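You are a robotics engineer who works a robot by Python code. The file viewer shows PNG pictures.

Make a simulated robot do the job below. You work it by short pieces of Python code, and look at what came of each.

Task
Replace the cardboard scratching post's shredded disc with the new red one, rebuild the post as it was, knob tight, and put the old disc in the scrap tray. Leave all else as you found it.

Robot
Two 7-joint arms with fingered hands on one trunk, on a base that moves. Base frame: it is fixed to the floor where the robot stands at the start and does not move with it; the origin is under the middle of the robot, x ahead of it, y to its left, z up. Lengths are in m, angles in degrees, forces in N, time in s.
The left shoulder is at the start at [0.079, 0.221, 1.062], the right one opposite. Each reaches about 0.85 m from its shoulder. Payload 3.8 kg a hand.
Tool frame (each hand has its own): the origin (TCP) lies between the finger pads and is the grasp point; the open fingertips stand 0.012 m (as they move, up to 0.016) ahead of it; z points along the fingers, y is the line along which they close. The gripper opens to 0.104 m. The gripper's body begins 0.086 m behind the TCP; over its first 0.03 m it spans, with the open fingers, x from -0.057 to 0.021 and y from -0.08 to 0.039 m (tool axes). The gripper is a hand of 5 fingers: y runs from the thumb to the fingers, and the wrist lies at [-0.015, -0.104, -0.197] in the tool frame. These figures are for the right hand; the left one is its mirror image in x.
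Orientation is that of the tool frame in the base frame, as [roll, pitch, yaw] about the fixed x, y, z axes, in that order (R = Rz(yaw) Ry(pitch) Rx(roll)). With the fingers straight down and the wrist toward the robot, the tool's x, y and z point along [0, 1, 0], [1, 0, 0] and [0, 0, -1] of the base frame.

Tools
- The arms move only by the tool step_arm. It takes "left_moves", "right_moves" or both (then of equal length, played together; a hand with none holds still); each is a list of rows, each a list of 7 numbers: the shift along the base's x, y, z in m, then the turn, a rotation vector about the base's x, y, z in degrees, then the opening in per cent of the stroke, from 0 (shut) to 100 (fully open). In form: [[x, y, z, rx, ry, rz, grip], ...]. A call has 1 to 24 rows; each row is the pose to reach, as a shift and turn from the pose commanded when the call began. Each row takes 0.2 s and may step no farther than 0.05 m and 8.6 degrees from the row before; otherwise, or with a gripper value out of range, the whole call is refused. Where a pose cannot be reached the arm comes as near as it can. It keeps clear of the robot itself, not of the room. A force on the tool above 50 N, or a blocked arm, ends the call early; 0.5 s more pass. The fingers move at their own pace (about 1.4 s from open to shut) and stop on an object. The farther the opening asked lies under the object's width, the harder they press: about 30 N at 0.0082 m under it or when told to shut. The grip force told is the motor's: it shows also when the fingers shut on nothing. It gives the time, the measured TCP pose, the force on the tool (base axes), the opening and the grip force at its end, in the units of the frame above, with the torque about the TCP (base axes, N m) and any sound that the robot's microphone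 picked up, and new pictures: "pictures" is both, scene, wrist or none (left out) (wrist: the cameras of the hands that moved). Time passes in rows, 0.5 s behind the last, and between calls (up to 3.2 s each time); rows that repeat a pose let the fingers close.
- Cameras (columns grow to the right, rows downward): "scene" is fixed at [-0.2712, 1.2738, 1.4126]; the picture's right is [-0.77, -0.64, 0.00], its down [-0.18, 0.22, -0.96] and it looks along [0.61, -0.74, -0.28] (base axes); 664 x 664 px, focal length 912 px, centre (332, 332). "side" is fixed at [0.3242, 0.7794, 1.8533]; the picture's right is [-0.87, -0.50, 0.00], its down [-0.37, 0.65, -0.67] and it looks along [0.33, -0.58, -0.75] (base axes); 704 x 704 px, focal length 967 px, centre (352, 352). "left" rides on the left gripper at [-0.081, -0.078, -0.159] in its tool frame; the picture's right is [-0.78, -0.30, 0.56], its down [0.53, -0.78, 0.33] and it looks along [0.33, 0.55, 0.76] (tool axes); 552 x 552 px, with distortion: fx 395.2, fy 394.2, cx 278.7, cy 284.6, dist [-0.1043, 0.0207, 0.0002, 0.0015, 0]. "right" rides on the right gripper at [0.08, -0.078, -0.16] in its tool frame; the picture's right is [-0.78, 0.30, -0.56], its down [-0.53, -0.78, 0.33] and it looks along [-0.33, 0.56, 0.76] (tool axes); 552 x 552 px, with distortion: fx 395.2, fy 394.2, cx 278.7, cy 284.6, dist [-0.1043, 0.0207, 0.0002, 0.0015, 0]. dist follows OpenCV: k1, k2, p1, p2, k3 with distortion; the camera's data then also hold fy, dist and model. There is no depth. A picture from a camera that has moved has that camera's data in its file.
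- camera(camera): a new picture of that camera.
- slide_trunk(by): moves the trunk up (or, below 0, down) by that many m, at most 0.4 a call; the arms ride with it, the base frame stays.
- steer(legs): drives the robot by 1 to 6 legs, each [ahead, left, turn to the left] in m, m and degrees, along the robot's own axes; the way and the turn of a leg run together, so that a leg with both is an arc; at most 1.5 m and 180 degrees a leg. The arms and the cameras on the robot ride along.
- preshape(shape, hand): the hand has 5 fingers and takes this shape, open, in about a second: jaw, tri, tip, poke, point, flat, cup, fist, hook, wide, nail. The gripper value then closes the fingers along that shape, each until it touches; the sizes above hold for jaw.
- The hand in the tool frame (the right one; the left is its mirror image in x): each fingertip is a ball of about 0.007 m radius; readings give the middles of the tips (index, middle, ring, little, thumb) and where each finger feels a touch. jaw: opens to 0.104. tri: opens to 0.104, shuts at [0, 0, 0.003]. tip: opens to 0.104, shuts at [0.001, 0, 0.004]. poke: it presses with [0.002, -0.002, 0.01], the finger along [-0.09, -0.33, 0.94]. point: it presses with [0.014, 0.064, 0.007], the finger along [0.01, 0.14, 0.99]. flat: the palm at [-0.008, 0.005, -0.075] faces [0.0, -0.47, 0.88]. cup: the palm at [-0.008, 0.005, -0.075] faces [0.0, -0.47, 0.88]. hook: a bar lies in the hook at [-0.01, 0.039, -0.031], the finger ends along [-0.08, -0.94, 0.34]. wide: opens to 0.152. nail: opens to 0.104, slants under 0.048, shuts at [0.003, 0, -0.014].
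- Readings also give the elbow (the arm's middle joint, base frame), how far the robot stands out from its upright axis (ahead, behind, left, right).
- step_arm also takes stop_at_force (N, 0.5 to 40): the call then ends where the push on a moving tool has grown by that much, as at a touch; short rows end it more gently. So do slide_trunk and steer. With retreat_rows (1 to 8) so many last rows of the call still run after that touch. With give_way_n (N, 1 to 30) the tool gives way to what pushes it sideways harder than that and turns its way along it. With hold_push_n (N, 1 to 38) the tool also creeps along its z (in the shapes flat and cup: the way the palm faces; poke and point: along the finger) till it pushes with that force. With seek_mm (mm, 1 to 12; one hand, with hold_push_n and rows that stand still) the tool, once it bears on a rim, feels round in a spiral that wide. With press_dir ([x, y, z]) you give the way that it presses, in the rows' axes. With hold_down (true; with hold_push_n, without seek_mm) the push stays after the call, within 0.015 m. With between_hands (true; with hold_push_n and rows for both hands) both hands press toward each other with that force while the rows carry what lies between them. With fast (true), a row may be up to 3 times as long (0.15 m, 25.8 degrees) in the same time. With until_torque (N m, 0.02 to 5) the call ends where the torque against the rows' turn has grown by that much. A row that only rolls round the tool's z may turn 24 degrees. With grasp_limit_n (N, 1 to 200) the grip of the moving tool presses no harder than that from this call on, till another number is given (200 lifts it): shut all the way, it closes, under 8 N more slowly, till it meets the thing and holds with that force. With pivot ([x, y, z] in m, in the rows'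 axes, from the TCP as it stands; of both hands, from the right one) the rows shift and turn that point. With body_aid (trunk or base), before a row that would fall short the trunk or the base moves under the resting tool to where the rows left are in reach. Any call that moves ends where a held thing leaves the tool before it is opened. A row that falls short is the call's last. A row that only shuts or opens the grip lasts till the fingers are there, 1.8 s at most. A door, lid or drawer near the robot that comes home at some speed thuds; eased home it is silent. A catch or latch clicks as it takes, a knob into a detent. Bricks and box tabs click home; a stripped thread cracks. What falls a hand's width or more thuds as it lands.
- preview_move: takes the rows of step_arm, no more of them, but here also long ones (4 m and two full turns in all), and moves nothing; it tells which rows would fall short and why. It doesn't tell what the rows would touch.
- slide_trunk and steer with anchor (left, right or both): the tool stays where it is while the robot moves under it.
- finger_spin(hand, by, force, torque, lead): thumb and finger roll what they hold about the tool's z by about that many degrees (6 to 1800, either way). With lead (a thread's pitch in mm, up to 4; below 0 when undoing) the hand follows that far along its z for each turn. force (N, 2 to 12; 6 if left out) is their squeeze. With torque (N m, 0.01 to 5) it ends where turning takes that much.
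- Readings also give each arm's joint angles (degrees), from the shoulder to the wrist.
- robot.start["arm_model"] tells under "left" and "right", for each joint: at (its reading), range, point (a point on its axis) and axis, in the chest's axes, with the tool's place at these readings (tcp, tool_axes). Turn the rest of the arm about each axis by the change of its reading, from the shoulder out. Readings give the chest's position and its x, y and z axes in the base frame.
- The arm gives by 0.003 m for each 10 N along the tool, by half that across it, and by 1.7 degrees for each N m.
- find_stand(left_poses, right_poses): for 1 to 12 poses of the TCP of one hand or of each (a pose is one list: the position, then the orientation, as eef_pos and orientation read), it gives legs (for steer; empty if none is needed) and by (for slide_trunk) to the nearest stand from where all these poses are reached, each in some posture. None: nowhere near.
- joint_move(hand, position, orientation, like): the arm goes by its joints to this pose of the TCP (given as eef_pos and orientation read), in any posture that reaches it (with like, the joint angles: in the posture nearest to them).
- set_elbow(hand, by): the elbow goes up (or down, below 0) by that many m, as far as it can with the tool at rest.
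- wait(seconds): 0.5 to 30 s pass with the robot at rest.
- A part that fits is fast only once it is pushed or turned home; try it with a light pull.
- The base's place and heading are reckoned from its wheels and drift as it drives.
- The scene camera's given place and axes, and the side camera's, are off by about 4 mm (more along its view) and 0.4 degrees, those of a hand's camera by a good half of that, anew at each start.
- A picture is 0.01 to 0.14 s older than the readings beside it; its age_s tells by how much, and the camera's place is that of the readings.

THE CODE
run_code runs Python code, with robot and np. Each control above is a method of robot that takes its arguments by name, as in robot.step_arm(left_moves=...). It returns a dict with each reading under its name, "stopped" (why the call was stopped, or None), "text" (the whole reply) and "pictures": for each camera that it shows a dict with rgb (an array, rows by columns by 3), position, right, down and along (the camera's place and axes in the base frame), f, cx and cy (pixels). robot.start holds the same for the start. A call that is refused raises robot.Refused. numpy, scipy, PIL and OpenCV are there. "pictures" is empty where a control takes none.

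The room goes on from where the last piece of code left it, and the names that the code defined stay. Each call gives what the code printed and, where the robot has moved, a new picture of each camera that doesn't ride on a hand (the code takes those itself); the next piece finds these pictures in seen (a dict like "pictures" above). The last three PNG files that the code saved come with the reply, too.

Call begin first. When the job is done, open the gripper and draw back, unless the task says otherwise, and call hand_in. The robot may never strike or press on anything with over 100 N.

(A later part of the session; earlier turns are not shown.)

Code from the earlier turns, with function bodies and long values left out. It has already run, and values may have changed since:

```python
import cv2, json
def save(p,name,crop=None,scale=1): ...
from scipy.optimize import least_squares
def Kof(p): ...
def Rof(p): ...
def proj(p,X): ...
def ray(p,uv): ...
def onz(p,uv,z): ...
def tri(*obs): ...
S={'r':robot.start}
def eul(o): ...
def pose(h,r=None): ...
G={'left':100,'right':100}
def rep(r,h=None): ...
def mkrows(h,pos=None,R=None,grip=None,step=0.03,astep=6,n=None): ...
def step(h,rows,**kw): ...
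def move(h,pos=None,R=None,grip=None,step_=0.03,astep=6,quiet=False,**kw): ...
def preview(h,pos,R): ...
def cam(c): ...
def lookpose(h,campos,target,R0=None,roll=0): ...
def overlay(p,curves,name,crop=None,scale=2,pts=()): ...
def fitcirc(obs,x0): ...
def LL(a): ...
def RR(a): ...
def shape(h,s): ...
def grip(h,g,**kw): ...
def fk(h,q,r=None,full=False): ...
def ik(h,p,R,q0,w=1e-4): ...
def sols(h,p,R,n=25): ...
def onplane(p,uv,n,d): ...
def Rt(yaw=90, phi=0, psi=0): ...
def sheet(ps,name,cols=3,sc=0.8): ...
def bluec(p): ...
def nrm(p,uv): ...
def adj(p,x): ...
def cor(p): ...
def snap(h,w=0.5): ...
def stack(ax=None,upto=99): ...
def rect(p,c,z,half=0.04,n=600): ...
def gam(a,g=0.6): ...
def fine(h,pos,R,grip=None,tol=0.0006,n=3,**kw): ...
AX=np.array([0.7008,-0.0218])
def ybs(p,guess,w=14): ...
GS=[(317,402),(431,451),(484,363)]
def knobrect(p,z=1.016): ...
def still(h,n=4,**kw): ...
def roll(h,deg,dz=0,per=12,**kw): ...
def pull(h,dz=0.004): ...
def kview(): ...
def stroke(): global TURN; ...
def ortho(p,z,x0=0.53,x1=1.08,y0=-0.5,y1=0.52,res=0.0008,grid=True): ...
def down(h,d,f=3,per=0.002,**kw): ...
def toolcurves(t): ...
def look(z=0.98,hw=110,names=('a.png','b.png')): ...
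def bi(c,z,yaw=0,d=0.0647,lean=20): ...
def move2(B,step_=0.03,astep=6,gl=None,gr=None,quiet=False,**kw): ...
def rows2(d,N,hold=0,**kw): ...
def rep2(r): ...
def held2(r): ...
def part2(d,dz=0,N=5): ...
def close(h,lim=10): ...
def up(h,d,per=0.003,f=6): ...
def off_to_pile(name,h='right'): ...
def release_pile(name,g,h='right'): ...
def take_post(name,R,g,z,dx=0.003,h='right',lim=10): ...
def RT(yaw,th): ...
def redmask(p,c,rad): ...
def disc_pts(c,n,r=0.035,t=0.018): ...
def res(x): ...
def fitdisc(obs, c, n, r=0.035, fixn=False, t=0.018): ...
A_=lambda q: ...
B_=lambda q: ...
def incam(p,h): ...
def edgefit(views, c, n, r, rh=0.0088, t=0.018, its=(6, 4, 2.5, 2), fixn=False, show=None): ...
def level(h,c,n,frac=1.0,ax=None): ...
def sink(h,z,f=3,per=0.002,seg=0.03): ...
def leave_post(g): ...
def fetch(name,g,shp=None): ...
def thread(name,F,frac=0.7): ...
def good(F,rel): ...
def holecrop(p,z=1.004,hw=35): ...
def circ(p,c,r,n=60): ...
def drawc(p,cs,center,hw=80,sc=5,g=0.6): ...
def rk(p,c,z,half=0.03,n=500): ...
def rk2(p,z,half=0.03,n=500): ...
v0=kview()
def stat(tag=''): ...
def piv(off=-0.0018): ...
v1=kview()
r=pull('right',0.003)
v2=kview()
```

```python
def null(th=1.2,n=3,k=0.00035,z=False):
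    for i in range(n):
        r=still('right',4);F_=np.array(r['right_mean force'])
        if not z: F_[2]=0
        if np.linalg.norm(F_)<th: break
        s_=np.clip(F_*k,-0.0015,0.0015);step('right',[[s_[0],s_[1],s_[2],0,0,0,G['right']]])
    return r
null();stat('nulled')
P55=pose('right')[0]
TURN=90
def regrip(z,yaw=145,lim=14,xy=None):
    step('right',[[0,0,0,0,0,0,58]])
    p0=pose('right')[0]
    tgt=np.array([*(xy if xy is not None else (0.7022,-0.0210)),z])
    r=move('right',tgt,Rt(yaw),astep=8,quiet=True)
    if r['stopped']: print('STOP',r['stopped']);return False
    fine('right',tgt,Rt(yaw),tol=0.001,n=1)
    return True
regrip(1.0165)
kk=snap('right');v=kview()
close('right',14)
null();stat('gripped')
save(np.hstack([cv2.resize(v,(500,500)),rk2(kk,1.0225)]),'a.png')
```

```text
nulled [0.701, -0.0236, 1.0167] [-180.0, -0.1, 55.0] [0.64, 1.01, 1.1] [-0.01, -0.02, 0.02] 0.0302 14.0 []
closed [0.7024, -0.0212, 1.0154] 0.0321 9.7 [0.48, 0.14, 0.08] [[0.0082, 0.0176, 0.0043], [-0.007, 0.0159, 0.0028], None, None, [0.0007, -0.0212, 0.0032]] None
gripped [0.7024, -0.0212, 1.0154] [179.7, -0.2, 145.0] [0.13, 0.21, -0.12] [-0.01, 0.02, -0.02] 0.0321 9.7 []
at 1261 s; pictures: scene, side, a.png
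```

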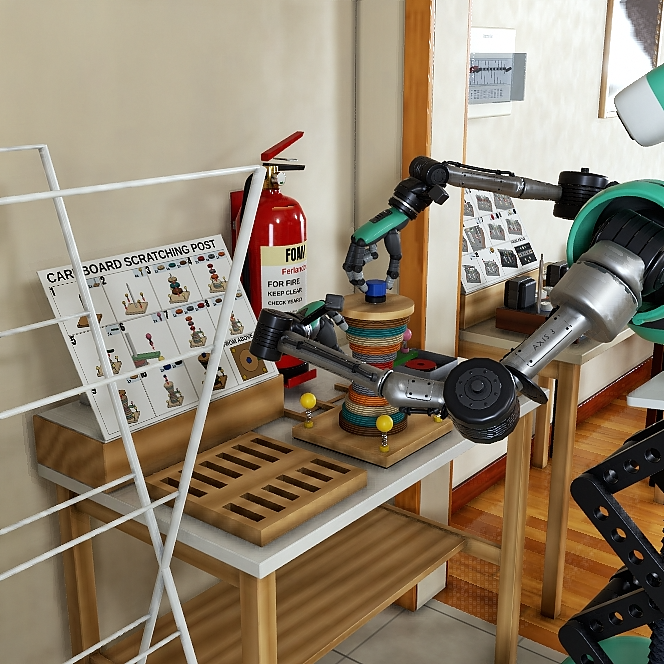

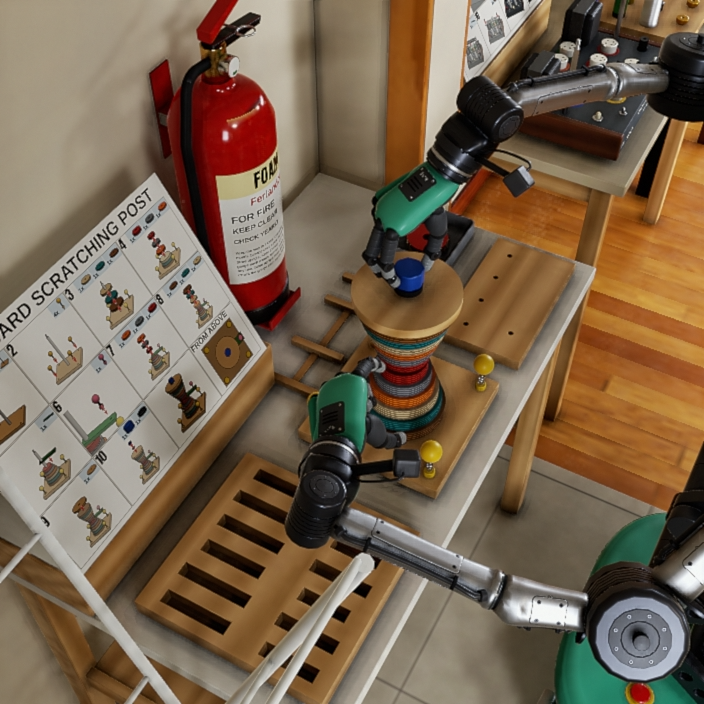

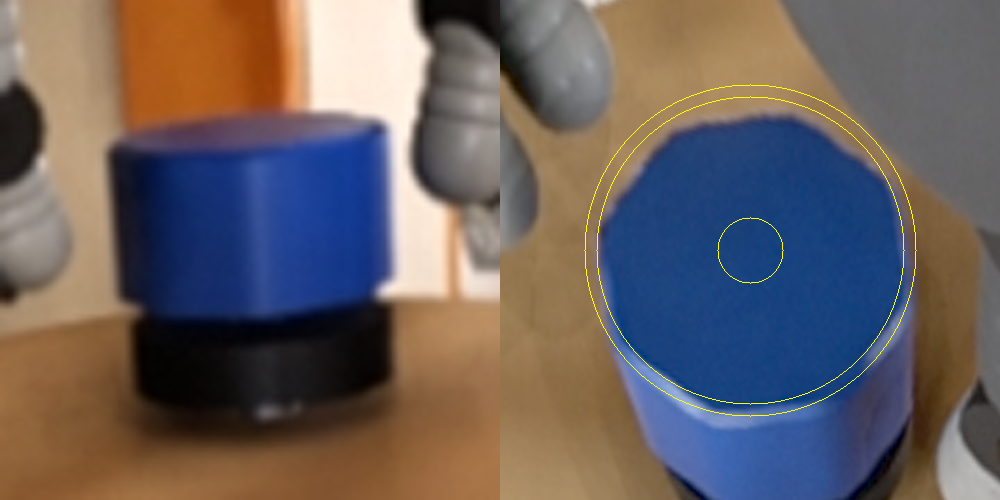

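```python
def stroke(tq=0.2,deg=90,n=2):
    global TURN
    y0=S['r']['right_orientation'][2]; st=None
    for i in range(n):
        r=roll('right',-deg/n,dz=-0.0005*deg/90/n,per=7.5,until_torque=tq,pivot=piv(-0.001))
        st=r['stopped']
        snd=[l for l in r['text'].split('\n') if 'sound' in l.lower() or 'crack' in l or 'click' in l]
        r=still('right',4);F_=np.array(r['right_mean force']);print('  ',r['right_eef_pos'],r['right_orientation'][2],F_,r['right_torque'],r['right_finger_force'],snd,st or '')
        if st: break
        if np.linalg.norm(F_)>1.8:
            s_=np.clip(F_*0.0003,-0.0012,0.0012);step('right',[[s_[0],s_[1],s_[2],0,0,0,0]])
    TURN+=y0-S['r']['right_orientation'][2]
    return st
def zk(): return 1.0165-TURN/360*0.0019
VV=[]
for s in range(4):
    st=stroke();print('turn',TURN)
    if st: break
    if not regrip(zk()): break
    VV.append(kview())
    close('right',14)
save(np.hstack(VV),'a.png')
```

```text
[0.7035, -0.0215, 1.0163] 100.0 [-1.3  -1.8   0.47] [0.0, -0.02, 0.05] 13.8 [] 
   [0.702, -0.0238, 1.0155] 54.7 [-1.68 -0.91  0.13] [-0.03, -0.01, 0.03] 14.0 [] 
turn 180.3
closed [0.7019, -0.021, 1.0147] 0.0325 13.9 [1.63, 1.02, -0.07] [[0.0086, 0.0179, 0.0039], [-0.0056, 0.0184, 0.0034], None, None, [0.0002, -0.0196, 0.003]] None
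   [0.7021, -0.0227, 1.0137] 99.9 [-0.7  -0.39 -0.15] [-0.01, 0.02, 0.02] 13.5 [] 
   [0.7006, -0.0245, 1.0139] 54.9 [-2.51  0.51  0.02] [0.02, -0.01, -0.02] 14.0 [] 
turn 270.4
closed [0.7027, -0.0205, 1.0152] 0.0294 14.8 [-1.49, 1.11, 0.52] [[0.0081, 0.0161, 0.004], [-0.0081, 0.0158, 0.004], None, None, [0.0006, -0.0213, 0.0029]] None
   [0.7022, -0.0223, 1.0145] 100.2 [-0.26 -0.04  0.93] [0.02, 0.05, 0.01] 10.0 [] 
   [0.7015, -0.0236, 1.0154] 55.3 [-0.69 -1.55  1.27] [-0.02, -0.02, 0.05] 14.5 [] 
turn 360.19999999999993
closed [0.7015, -0.0199, 1.0147] 0.0316 13.9 [-0.11, 0.17, -0.04] [[0.0077, 0.0171, 0.0041], [-0.0085, 0.0166, 0.0034], None, None, [-0.0004, -0.0211, 0.0032]] None
   [0.7015, -0.0209, 1.0149] 100.0 [-1.08  0.23 -0.21] [0.0, 0.0, 0.03] 14.0 [] 
   [0.7021, -0.022, 1.0134] 55.2 [-1.61 -1.07 -0.05] [-0.04, 0.0, 0.05] 14.1 [] 
turn 450.29999999999995
closed [0.7018, -0.0211, 1.014] 0.031 14.1 [0.1, -0.17, 0.1] [[0.0083, 0.0172, 0.0037], [-0.0062, 0.018, 0.0037], None, None, [0.0007, -0.0205, 0.0033]] None
at 1320 s; pictures: scene, side, a.png
```

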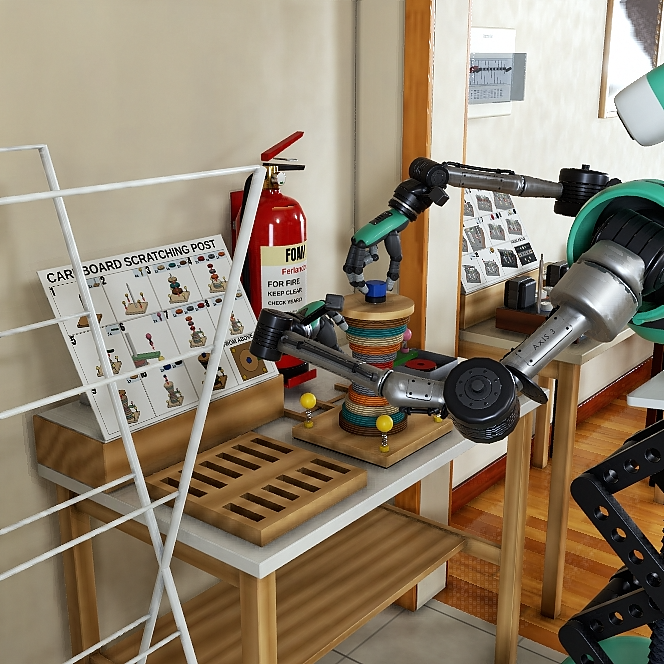

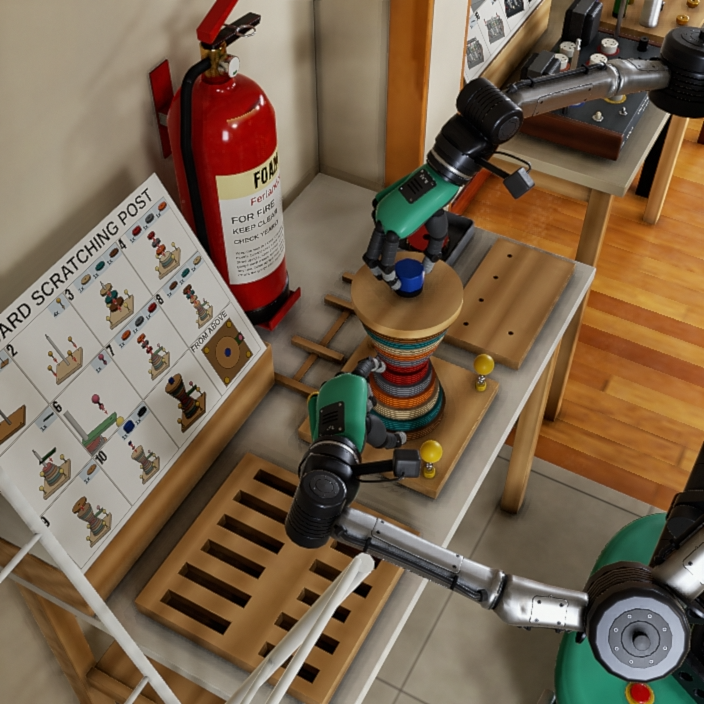

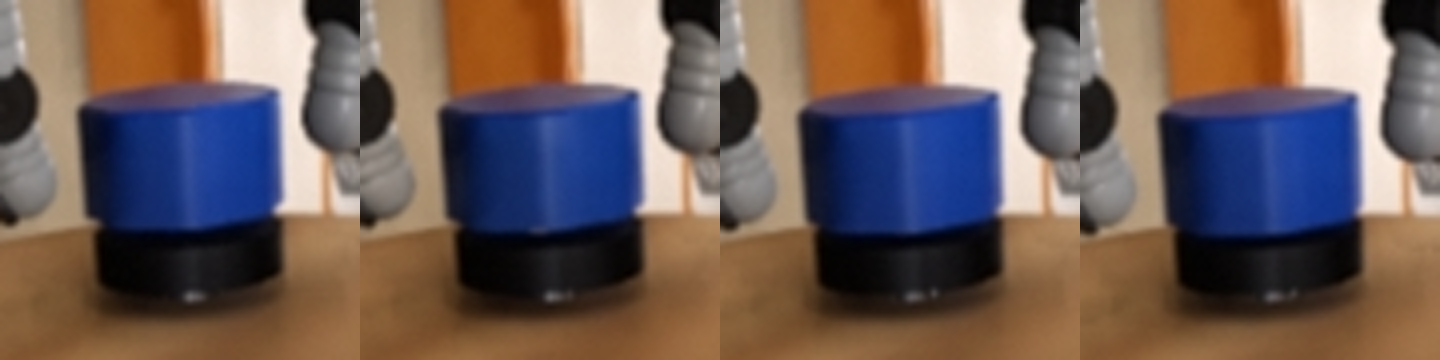

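```python
VV=[]
for s in range(6):
    st=stroke();print('turn',TURN,S['r']['right_joint angles'],S['r']['right_elbow'])
    if st: break
    if not regrip(zk()): break
    VV.append(kview())
    close('right',14)
VV+= [VV[-1]*0]*(6-len(VV))
save(np.vstack([np.hstack(VV[:3]),np.hstack(VV[3:])]),'a.png')
print(ybs(cam('side'),GS))
```

```text
[0.7018, -0.0229, 1.0136] 100.0 [-2.18  0.98  0.18] [0.0, -0.02, 0.04] 13.8 [] 
   [0.7011, -0.0231, 1.0133] 55.3 [-2.02 -1.07  0.04] [0.02, 0.05, 0.03] 13.8 [] 
turn 540.3 [105.0, -15.2, -89.2, 55.1, 59.8, -101.3, 100.5] [0.4694, -0.2749, 1.189]
closed [0.7035, -0.0215, 1.0138] 0.0319 11.7 [0.48, 0.24, -0.11] [[0.008, 0.017, 0.0036], [-0.0071, 0.0159, 0.0038], None, None, [0.0018, -0.0215, 0.0032]] None
   [0.7034, -0.0233, 1.0143] 100.0 [-1.19 -1.85 -0.17] [0.0, -0.02, 0.04] 14.2 [] 
   [0.7014, -0.0242, 1.0142] 54.8 [-2.25 -1.59  0.17] [-0.02, -0.02, 0.03] 14.2 [] 
turn 630.4 [104.7, -15.9, -90.0, 53.4, 60.7, -100.7, 100.1] [0.4624, -0.2707, 1.1921]
closed [0.7023, -0.02, 1.0118] 0.0309 10.2 [-0.22, 0.27, -0.04] [[0.0071, 0.0162, 0.0041], [-0.0064, 0.0166, 0.0043], None, None, [-0.0001, -0.0222, 0.003]] None
   [0.7033, -0.0208, 1.012] 99.9 [-0.99 -1.17 -0.02] [-0.03, 0.01, 0.0] 10.2 [] 
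   [0.7027, -0.0219, 1.0117] 54.9 [-0.8  -4.41  1.2 ] [-0.04, 0.05, 0.04] 14.1 [] 
turn 720.6999999999999 [105.5, -15.8, -90.6, 54.1, 61.3, -100.5, 100.9] [0.4689, -0.2726, 1.1891]
closed [0.7028, -0.0211, 1.0138] 0.0311 14.1 [0.09, 2.44, 0.68] [[0.0079, 0.018, 0.0044], [-0.0063, 0.0173, 0.0044], None, None, [-0.0002, -0.0205, 0.0031]] None
   [0.7018, -0.0218, 1.0111] 100.1 [0.87 1.96 0.07] [0.0, -0.05, 0.05] 9.6 [] 
   [0.7015, -0.0226, 1.0132] 55.3 [ 1.04  0.81 -0.08] [0.01, 0.01, 0.05] 9.7 [] 
turn 810.1999999999999 [107.6, -15.6, -92.3, 54.1, 64.5, -99.9, 100.7] [0.4629, -0.2724, 1.1971]
closed [0.702, -0.0217, 1.0113] 0.0329 14.1 [0.61, 1.74, -0.14] [[0.0079, 0.0183, 0.0041], [-0.0068, 0.0176, 0.0031], None, None, [-0.0002, -0.02, 0.0033]] None
   [0.7021, -0.0222, 1.0117] 100.0 [0.72 1.25 0.05] [-0.04, -0.02, 0.04] 9.8 [] 
   [0.7017, -0.0232, 1.0113] 54.9 [0.98 0.98 0.23] [-0.03, -0.02, 0.0] 9.6 [] 
turn 900.1999999999999 [106.0, -15.3, -92.1, 54.8, 63.2, -99.5, 101.7] [0.4634, -0.2745, 1.1958]
closed [0.7027, -0.0218, 1.0119] 0.0316 10.9 [0.96, 0.84, -0.02] [[0.0077, 0.0177, 0.0042], [-0.0071, 0.0171, 0.004], None, None, [0.0006, -0.0208, 0.0032]] None
   [0.7035, -0.022, 1.0102] 99.9 [-0.17  0.06  0.62] [0.0, 0.02, 0.01] 9.8 [] 
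   [0.7018, -0.0237, 1.0104] 55.0 [-1.13 -0.91  0.26] [-0.01, 0.0, 0.01] 14.5 [] 
turn 990.1999999999999 [108.1, -16.1, -94.8, 53.4, 66.7, -98.5, 101.3] [0.4653, -0.2718, 1.2026]
closed [0.7019, -0.0217, 1.0123] 0.0306 14.1 [0.26, 0.57, 0.07] [[0.0067, 0.0177, 0.0034], [-0.0067, 0.0161, 0.0053], None, None, [-0.0004, -0.0217, 0.0033]] None
[None, [np.float64(433.1), np.float64(453.1)], [np.float64(486.4), np.float64(366.2)]]
at 1407 s; pictures: scene, side, a.png
```

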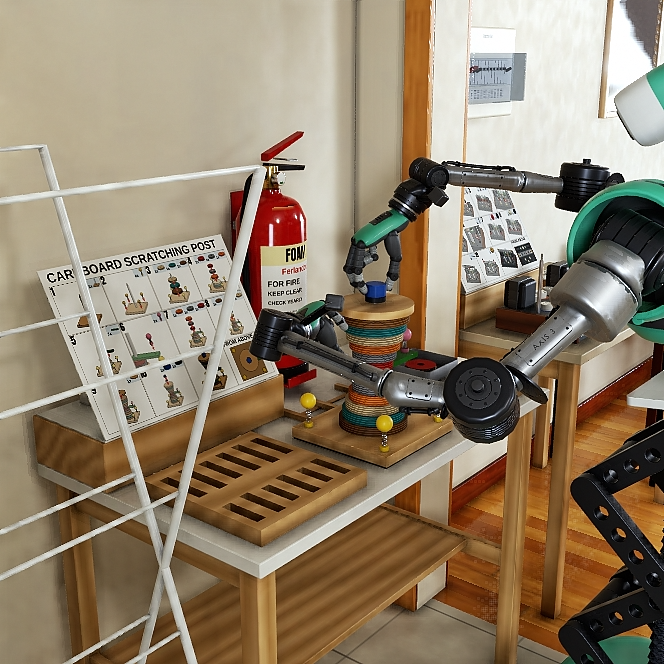

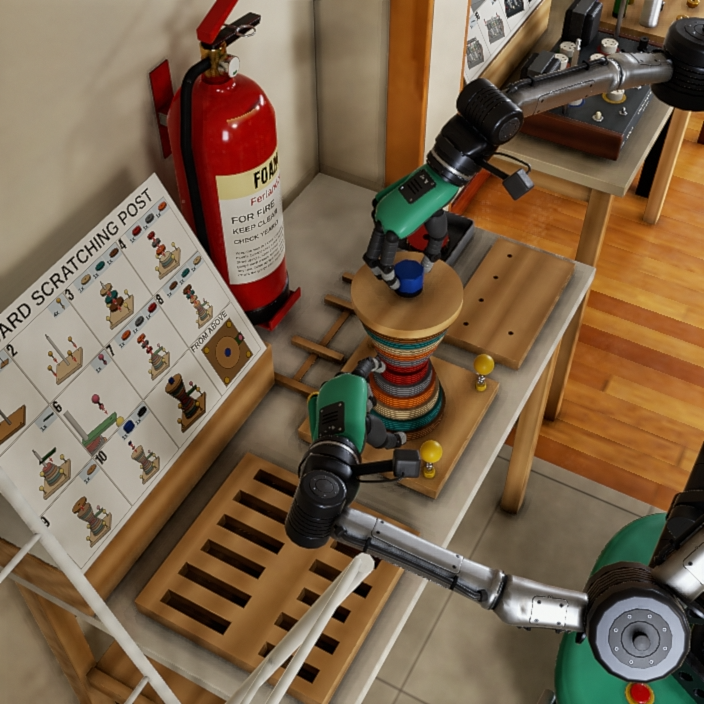

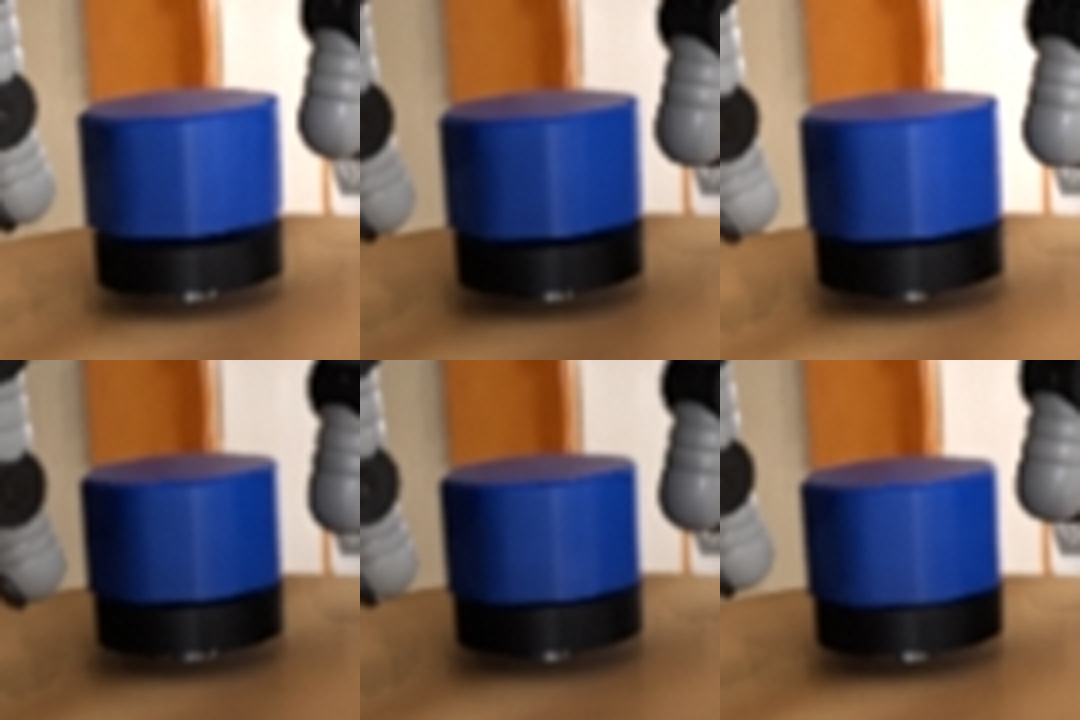

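```python
def zk(): return max(1.0165-TURN/360*0.0019,1.0095)
VV=[]
for s in range(6):
    st=stroke(0.16);print('turn',TURN)
    if st or S['r']['right_torque'][2]>0.13: break
    if not regrip(zk()): break
    VV.append(kview())
    close('right',14)
VV.append(kview());VV=VV[-6:]
VV+= [VV[-1]*0]*(6-len(VV))
save(np.vstack([np.hstack(VV[:3]),np.hstack(VV[3:])]),'a.png')
print(ybs(cam('side'),GS))
```

```text
[0.7027, -0.0239, 1.0122] 99.8 [ 0.39 -2.22  1.12] [-0.01, -0.03, 0.01] 13.7 [] 
   [0.7015, -0.0247, 1.0112] 54.7 [-2.71 -1.93  0.12] [-0.02, 0.04, 0.05] 13.7 [] 
turn 1080.3
closed [0.7025, -0.0217, 1.0109] 0.0323 9.6 [0.17, 0.52, -0.23] [[0.0074, 0.0171, 0.0038], [-0.0074, 0.0166, 0.0044], None, None, [-0.0006, -0.0208, 0.0033]] None
   [0.7019, -0.0225, 1.0092] 99.9 [-1.24 -1.31 -0.19] [0.01, 0.01, 0.02] 13.6 [] 
   [0.7016, -0.0225, 1.011] 55.2 [-0.97 -1.28  0.  ] [-0.02, -0.01, 0.01] 14.2 [] 
turn 1169.8999999999999
closed [0.6998, -0.021, 1.0111] 0.0322 10.0 [-0.07, 0.94, 0.08] [[0.0073, 0.0181, 0.0042], [-0.0067, 0.017, 0.0046], None, None, [0.0003, -0.0202, 0.0028]] None
   [0.7018, -0.0222, 1.0102] 100.0 [-1.32  0.18  0.58] [0.02, 0.02, 0.02] 14.2 [] 
   [0.7018, -0.0215, 1.0094] 54.9 [-2.4   1.61  1.51] [-0.01, 0.02, 0.07] 13.6 [] 
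turn 1260.1999999999998
closed [0.7011, -0.0201, 1.0082] 0.0317 11.3 [0.89, 1.24, 0.03] [[0.0066, 0.0181, 0.0042], [-0.0078, 0.0166, 0.0046], None, None, [-0.0003, -0.0222, 0.0031]] None
   [0.7027, -0.0228, 1.0071] 100.0 [ 0.73  0.28 -0.9 ] [0.05, 0.0, 0.03] 9.9 [] 
   [0.7013, -0.0237, 1.0094] 55.0 [ 1.16  0.42 -0.38] [-0.01, 0.01, 0.02] 9.6 [] 
turn 1350.1999999999998
closed [0.7015, -0.0226, 1.0108] 0.0309 14.0 [-0.22, 0.29, 0.29] [[0.0068, 0.019, 0.0038], [-0.0069, 0.017, 0.0042], None, None, [-0.0005, -0.0197, 0.0027]] None
   [0.7016, -0.0229, 1.01] 99.6 [-2.19  2.22  1.14] [-0.01, 0.03, 0.08] 14.0 [] 
   [0.701, -0.0232, 1.0089] 60.9 [-0.22 -0.74  0.79] [-0.02, -0.02, 0.25] 13.9 [] stopped in row 6 (right hand): the torque grew by the amount asked; the commanded pose is now the measured one
turn 1434.1999999999998
[None, [np.float64(432.8), np.float64(453.1)], [np.float64(486.5), np.float64(366.2)]]
at 1474 s; pictures: scene, side, a.png
```

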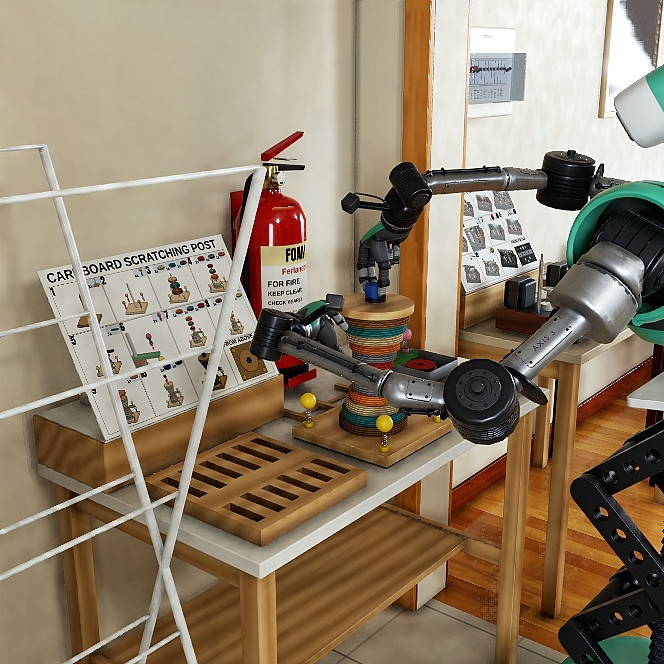

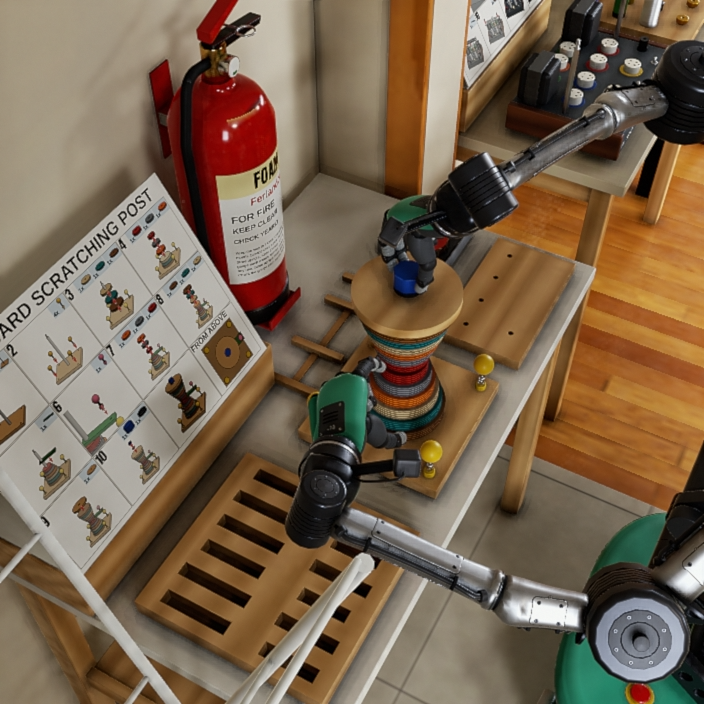

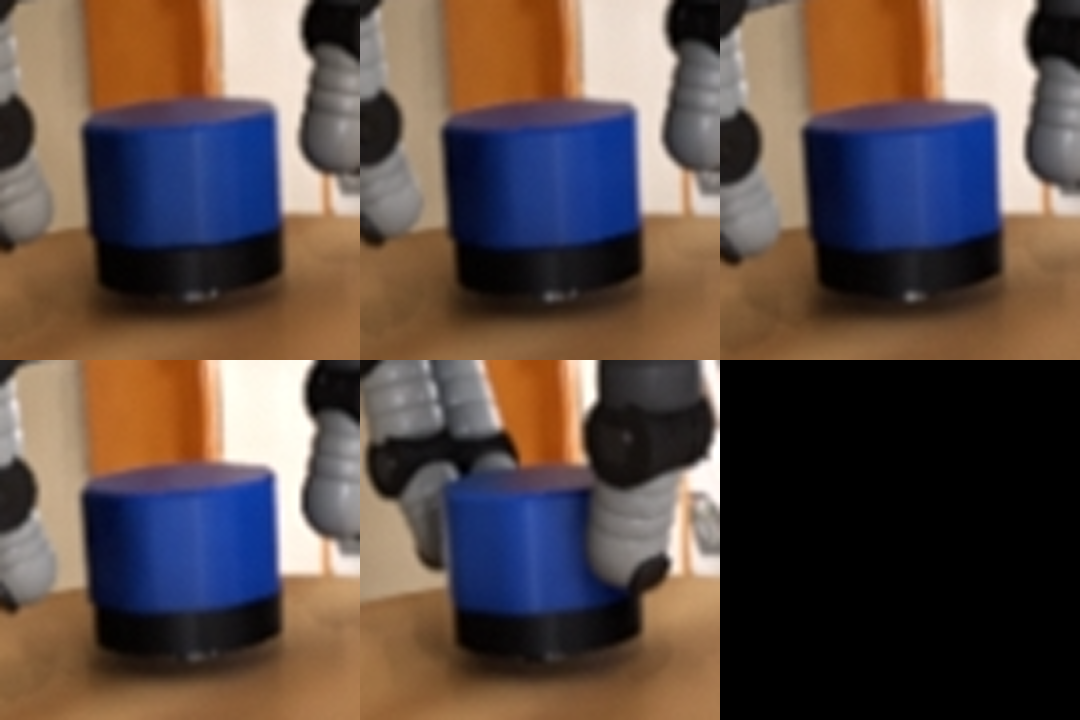

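```python
roll('right',6,per=3)
regrip(1.0085,yaw=120,xy=(0.7018,-0.0215))
kk=snap('right')
def octang(p,z=1.016,show=None):
    n=600;half=0.03;s=n/(2*half)
    im=rect(p,AX,z,half,n); a=im.astype(int)
    m=((a[...,2]>a[...,0]+25)&(a[...,2]>a[...,1]+10)).astype(np.uint8)
    cs,_=cv2.findContours(m,cv2.RETR_EXTERNAL,cv2.CHAIN_APPROX_NONE);c=max(cs,key=len)[:,0,:].astype(float)
    xy=np.stack([(n/2-c[:,1])/s,(n/2-c[:,0])/s],1)
    d=AX-p['position'][:2];d=d/np.linalg.norm(d)
    sel=(xy@d>0.002)&(np.linalg.norm(xy,axis=1)>0.014)
    Q=xy[sel]
    def res(x):
        q=Q-x[:2];an=np.radians(x[2]+45*np.arange(8));return (q@np.stack([np.cos(an),np.sin(an)])).max(1)-x[3]
    best=min((least_squares(res,[0,0,a0,0.0183],x_scale=[1e-3,1e-3,3,1e-3],loss='cauchy',f_scale=0.0002) for a0 in (-15,0,15)),key=lambda r:r.cost)
    x=best.x;ang=(x[2]+22.5)%45-22.5
    g=gam(im,0.6).copy();R_=x[3]/np.cos(np.pi/8)
    pts=np.array([[n/2-(x[1]+R_*np.sin(np.radians(ang+22.5+45*i)))*s,n/2-(x[0]+R_*np.cos(np.radians(ang+22.5+45*i)))*s] for i in range(8)]).astype(np.int32)
    cv2.polylines(g,[pts],True,(255,255,0),1)
    return ang,x,g
ang,x,g=octang(kk);print(ang,x)
save(np.hstack([g,cv2.resize(kview(),(600,600))]),'a.png')
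```

```text
-9.373965446239788 [ 0.0005 -0.0004 -9.374   0.0184]
at 1479 s; pictures: scene, side, a.png
```

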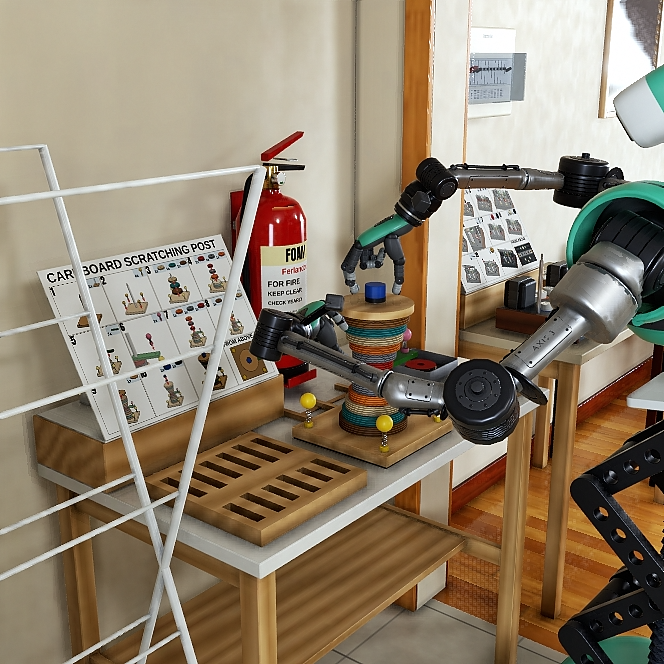

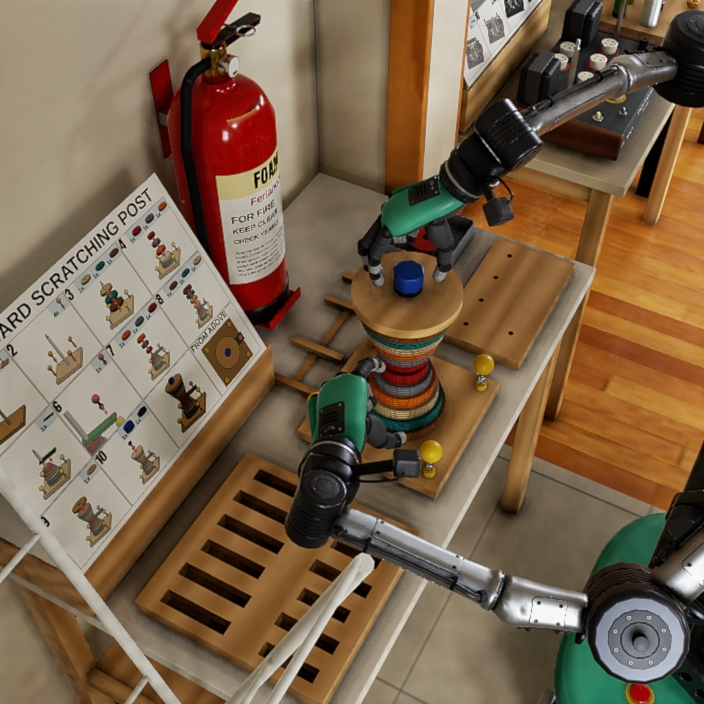

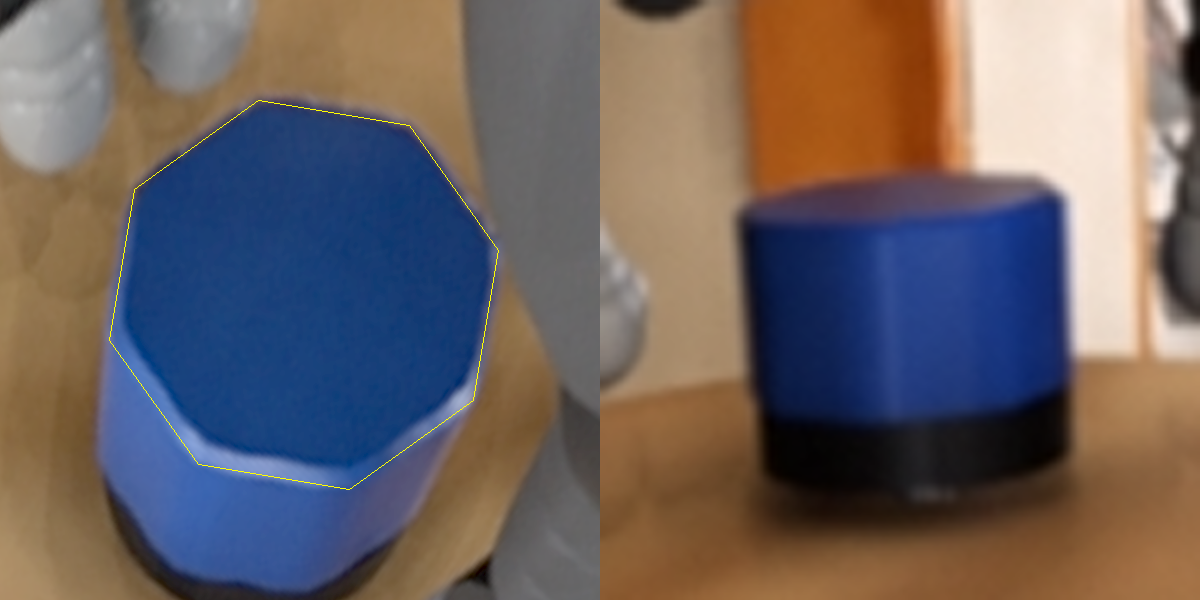

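```python
fine('right',np.array([0.7018,-0.0215,1.0085]),Rt(125.6),tol=0.001,n=2)
close('right',30)
null(th=1.8)
def tq(n=3):
    T=[];
    for i in range(n):
        r=still('right',2);T.append(r['right_torque'][2])
    return np.mean(T),r
LOG=[]
for i in range(14):
    r=roll('right',-5,per=2.5,pivot=piv(-0.001))
    snd=[l for l in r['text'].split('\n') if 'sound' in l.lower() or 'crack' in l or 'click' in l]
    T,r=tq()
    F_=np.array(r['right_mean force']);LOG.append((r['right_orientation'][2],T))
    print(r['right_orientation'][2],round(T,3),F_,r['right_finger_force'],r['right_grip_width'],snd)
    if T>0.56 or snd: break
    if np.linalg.norm(F_)>2.5:
        s_=np.clip(F_*0.00025,-0.001,0.001);step('right',[[s_[0],s_[1],s_[2],0,0,0,0]])
kk=snap('right',0);ang,x,g=octang(kk);print(ang,x)
save(np.hstack([g,cv2.resize(kview(),(600,600))]),'a.png')
print(ybs(cam('side'),GS))
```

```text
closed [0.7014, -0.0208, 1.009] 0.0283 30.0 [-2.27, 1.19, 0.0] [[0.0073, 0.0169, 0.0047], [-0.0081, 0.0169, 0.0034], None, None, [0.0, -0.021, 0.0026]] None
121.1 0.103 [ 0.19  0.14 -1.93] 30.1 0.027 []
116.3 0.29 [ 1.26  0.84 -1.64] 30.0 0.0247 []
111.6 0.353 [ 1.56  0.24 -1.05] 30.0 0.0255 []
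106.5 0.387 [ 2.53 -1.48 -1.33] 30.0 0.0248 []
101.4 0.407 [-1.01 -0.34  0.02] 29.6 0.0254 []
96.8 0.463 [ 1.05  1.3  -0.11] 29.4 0.0243 []
91.9 0.533 [ 1.99  0.81 -0.27] 29.9 0.0254 []
86.8 0.547 [ 0.94  0.89 -1.46] 29.7 0.0247 []
81.8 0.58 [ 0.19  0.68 -2.42] 30.4 0.0248 []
-2.724473122050348 [-0.0003  0.0001 -2.7245  0.0176]
[None, [np.float64(433.0), np.float64(453.2)], [np.float64(486.9), np.float64(366.4)]]
at 1511 s; pictures: scene, side, a.png
```

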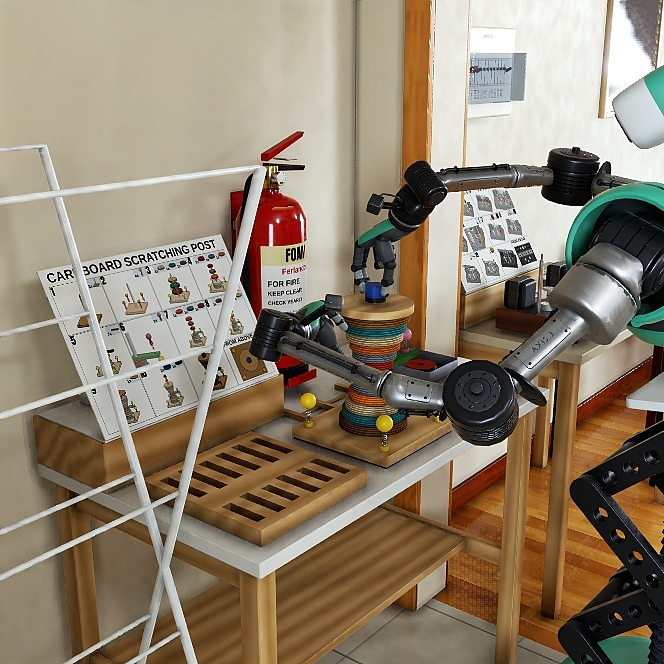

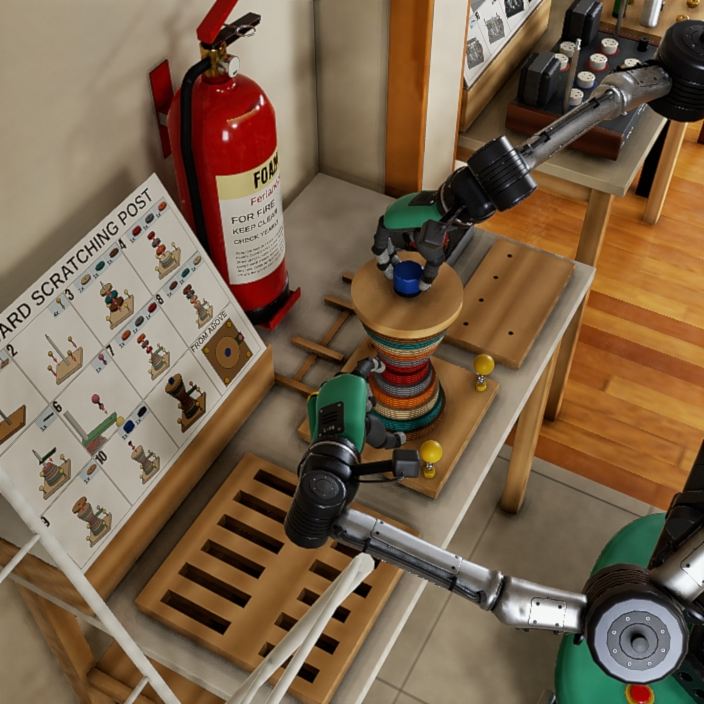

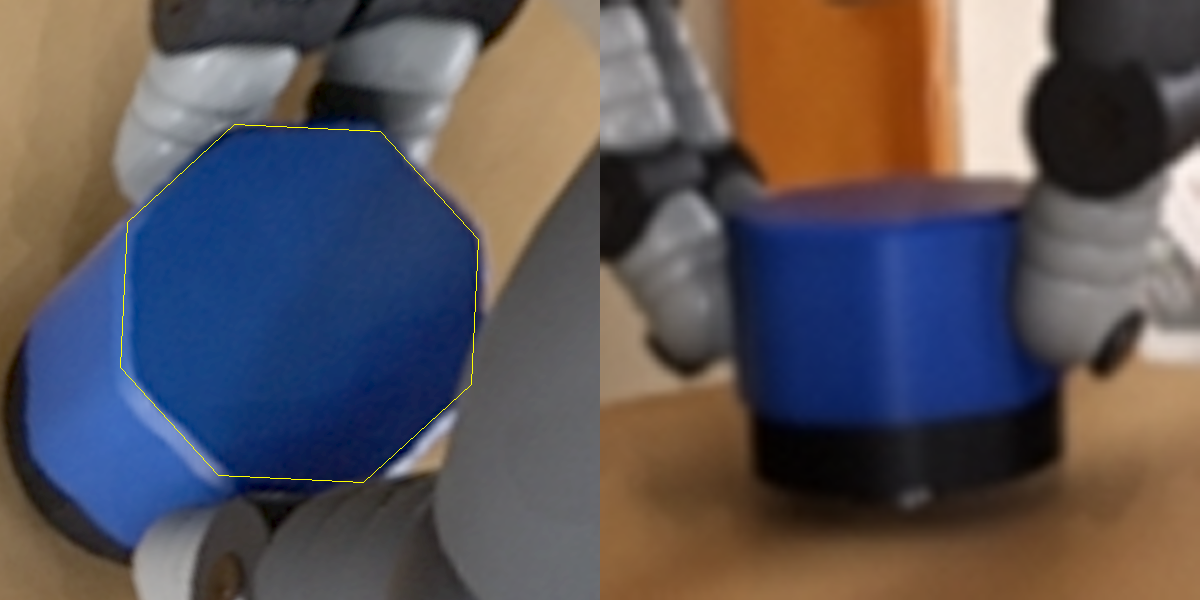

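```python
for i in range(2):
    r=roll('right',-4,per=2,pivot=piv(-0.001))
    snd=[l for l in r['text'].split('\n') if 'sound' in l.lower() or 'crack' in l or 'click' in l]
    T,r=tq(4)
    print(r['right_orientation'][2],round(T,3),r['right_mean force'],r['right_finger_force'],snd)
    if T>0.61 or snd: break
roll('right',8,per=2,pivot=piv(-0.001));T,r=tq();print('relaxed',r['right_orientation'][2],T)
step('right',[[0,0,0,0,0,0,58]])
move('right',np.array([0.7015,-0.0215,1.012]),Rt(110),quiet=True)
kk=snap('right');ang,x,g=octang(kk);print(ang,x)
save(np.hstack([g,cv2.resize(kview(),(600,600))]),'a.png')
print(ybs(cam('side'),GS))
```

```text
78.0 0.635 [1.66, 2.35, -1.01] 30.2 []
relaxed 85.0 0.15
-1.2818851479999829 [-0.0024 -0.0004 -1.2819  0.0183]
[None, [np.float64(433.0), np.float64(453.2)], [np.float64(486.8), np.float64(366.3)]]
at 1521 s; pictures: scene, side, a.png
```

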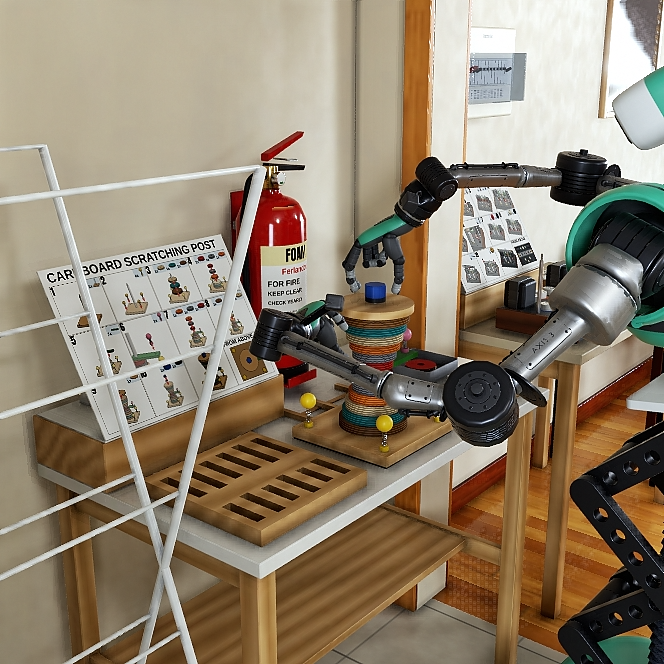

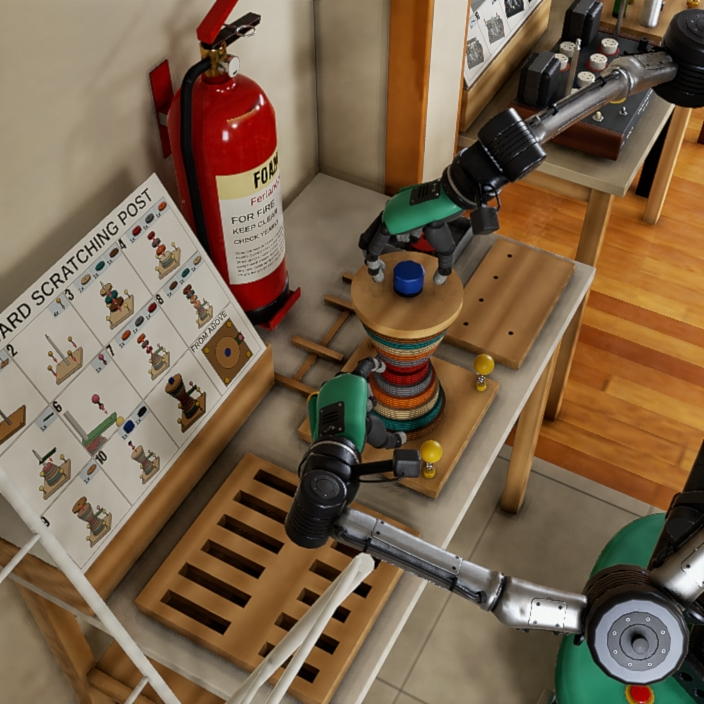

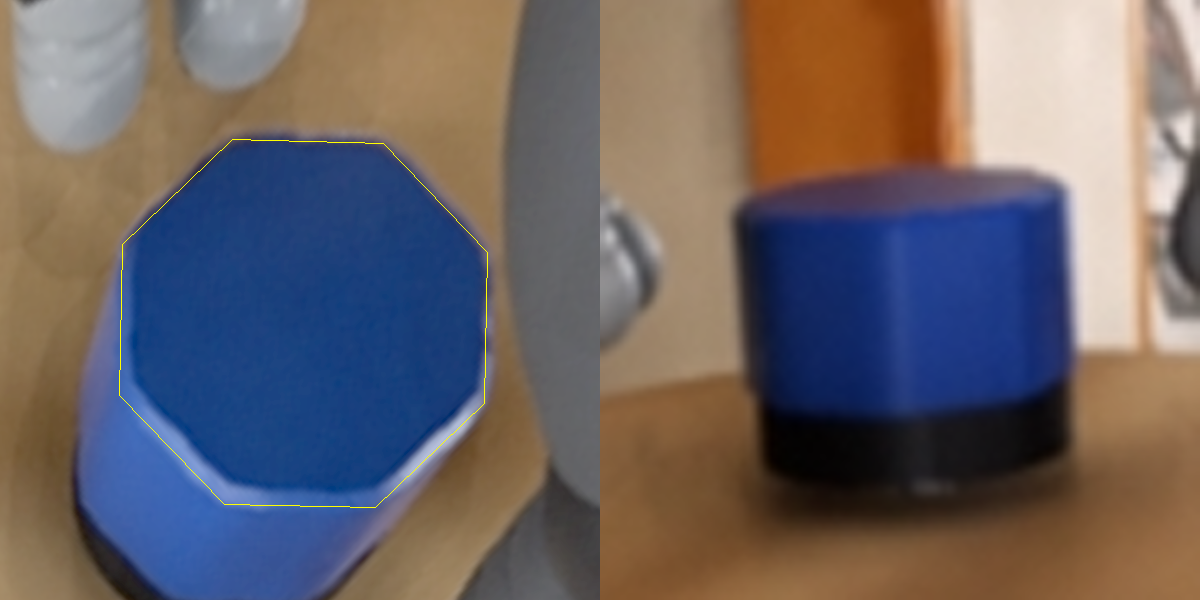

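```python
move('right',np.array([0.7015,-0.0215,1.07]),Rt(105),step_=0.015,quiet=True)
move('right',np.array([0.66,-0.25,1.07]),Rt(95),grip=100)
b=snap('right');save(gam(b['rgb'],0.75),'b.png',None,1.6)
pl,Rl_=pose('left')
print(preview('left',pl+[-0.08,0.04,-0.03],Rl_)['text'][:200])
move('left',pl+[-0.08,0.04,-0.03],Rl_)
a=snap('left');save(gam(a['rgb'],0.75),'a.png',None,1.8)
```

```text
right t 1524.6 pos [0.6613, -0.2495, 1.07] ori [179.9, 0.0, 95.2] F [-0.5, 0.9, -0.4] T [0.02, 0.02, 0.01] w 0.0989 ff 0.0 q [109.8, 45.0, -84.0, 112.9, 70.6, -83.1, 63.5] elb [0.4167, -0.5664, 1.2045]
every row is in reach
left fingertips at the last pose, as now bent (base frame): [[0.594, 0.14, 0.939], [0.578, 0.209, 0.944], [0.589, 0.222, 0.939], [0.598, 0.232, 0.936], [0.537, 0.193, 0.895]]
every row is in reach
left fingertips at the last pose, as now bent (base frame): [[0.594, 0.14, 0.939], [0.578, 0.209, 0.944], [0.589, 0.222, 0.939], [0.598, 0.232, 0.936], [0.537, 0.193, 0.895]]
left t 1526.3 pos [0.5665, 0.1701, 0.9194] ori [143.1, 33.3, 25.3] F [-0.2, 0.9, -0.3] T [0.02, 0.02, 0.01] w 0.0765 ff 0.1 q [7.6, 48.3, 14.8, 85.8, 123.0, -88.7, -47.0] elb [0.2252, 0.2844, 0.9631]
at 1527 s; pictures: scene, side, b.png, a.png
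```

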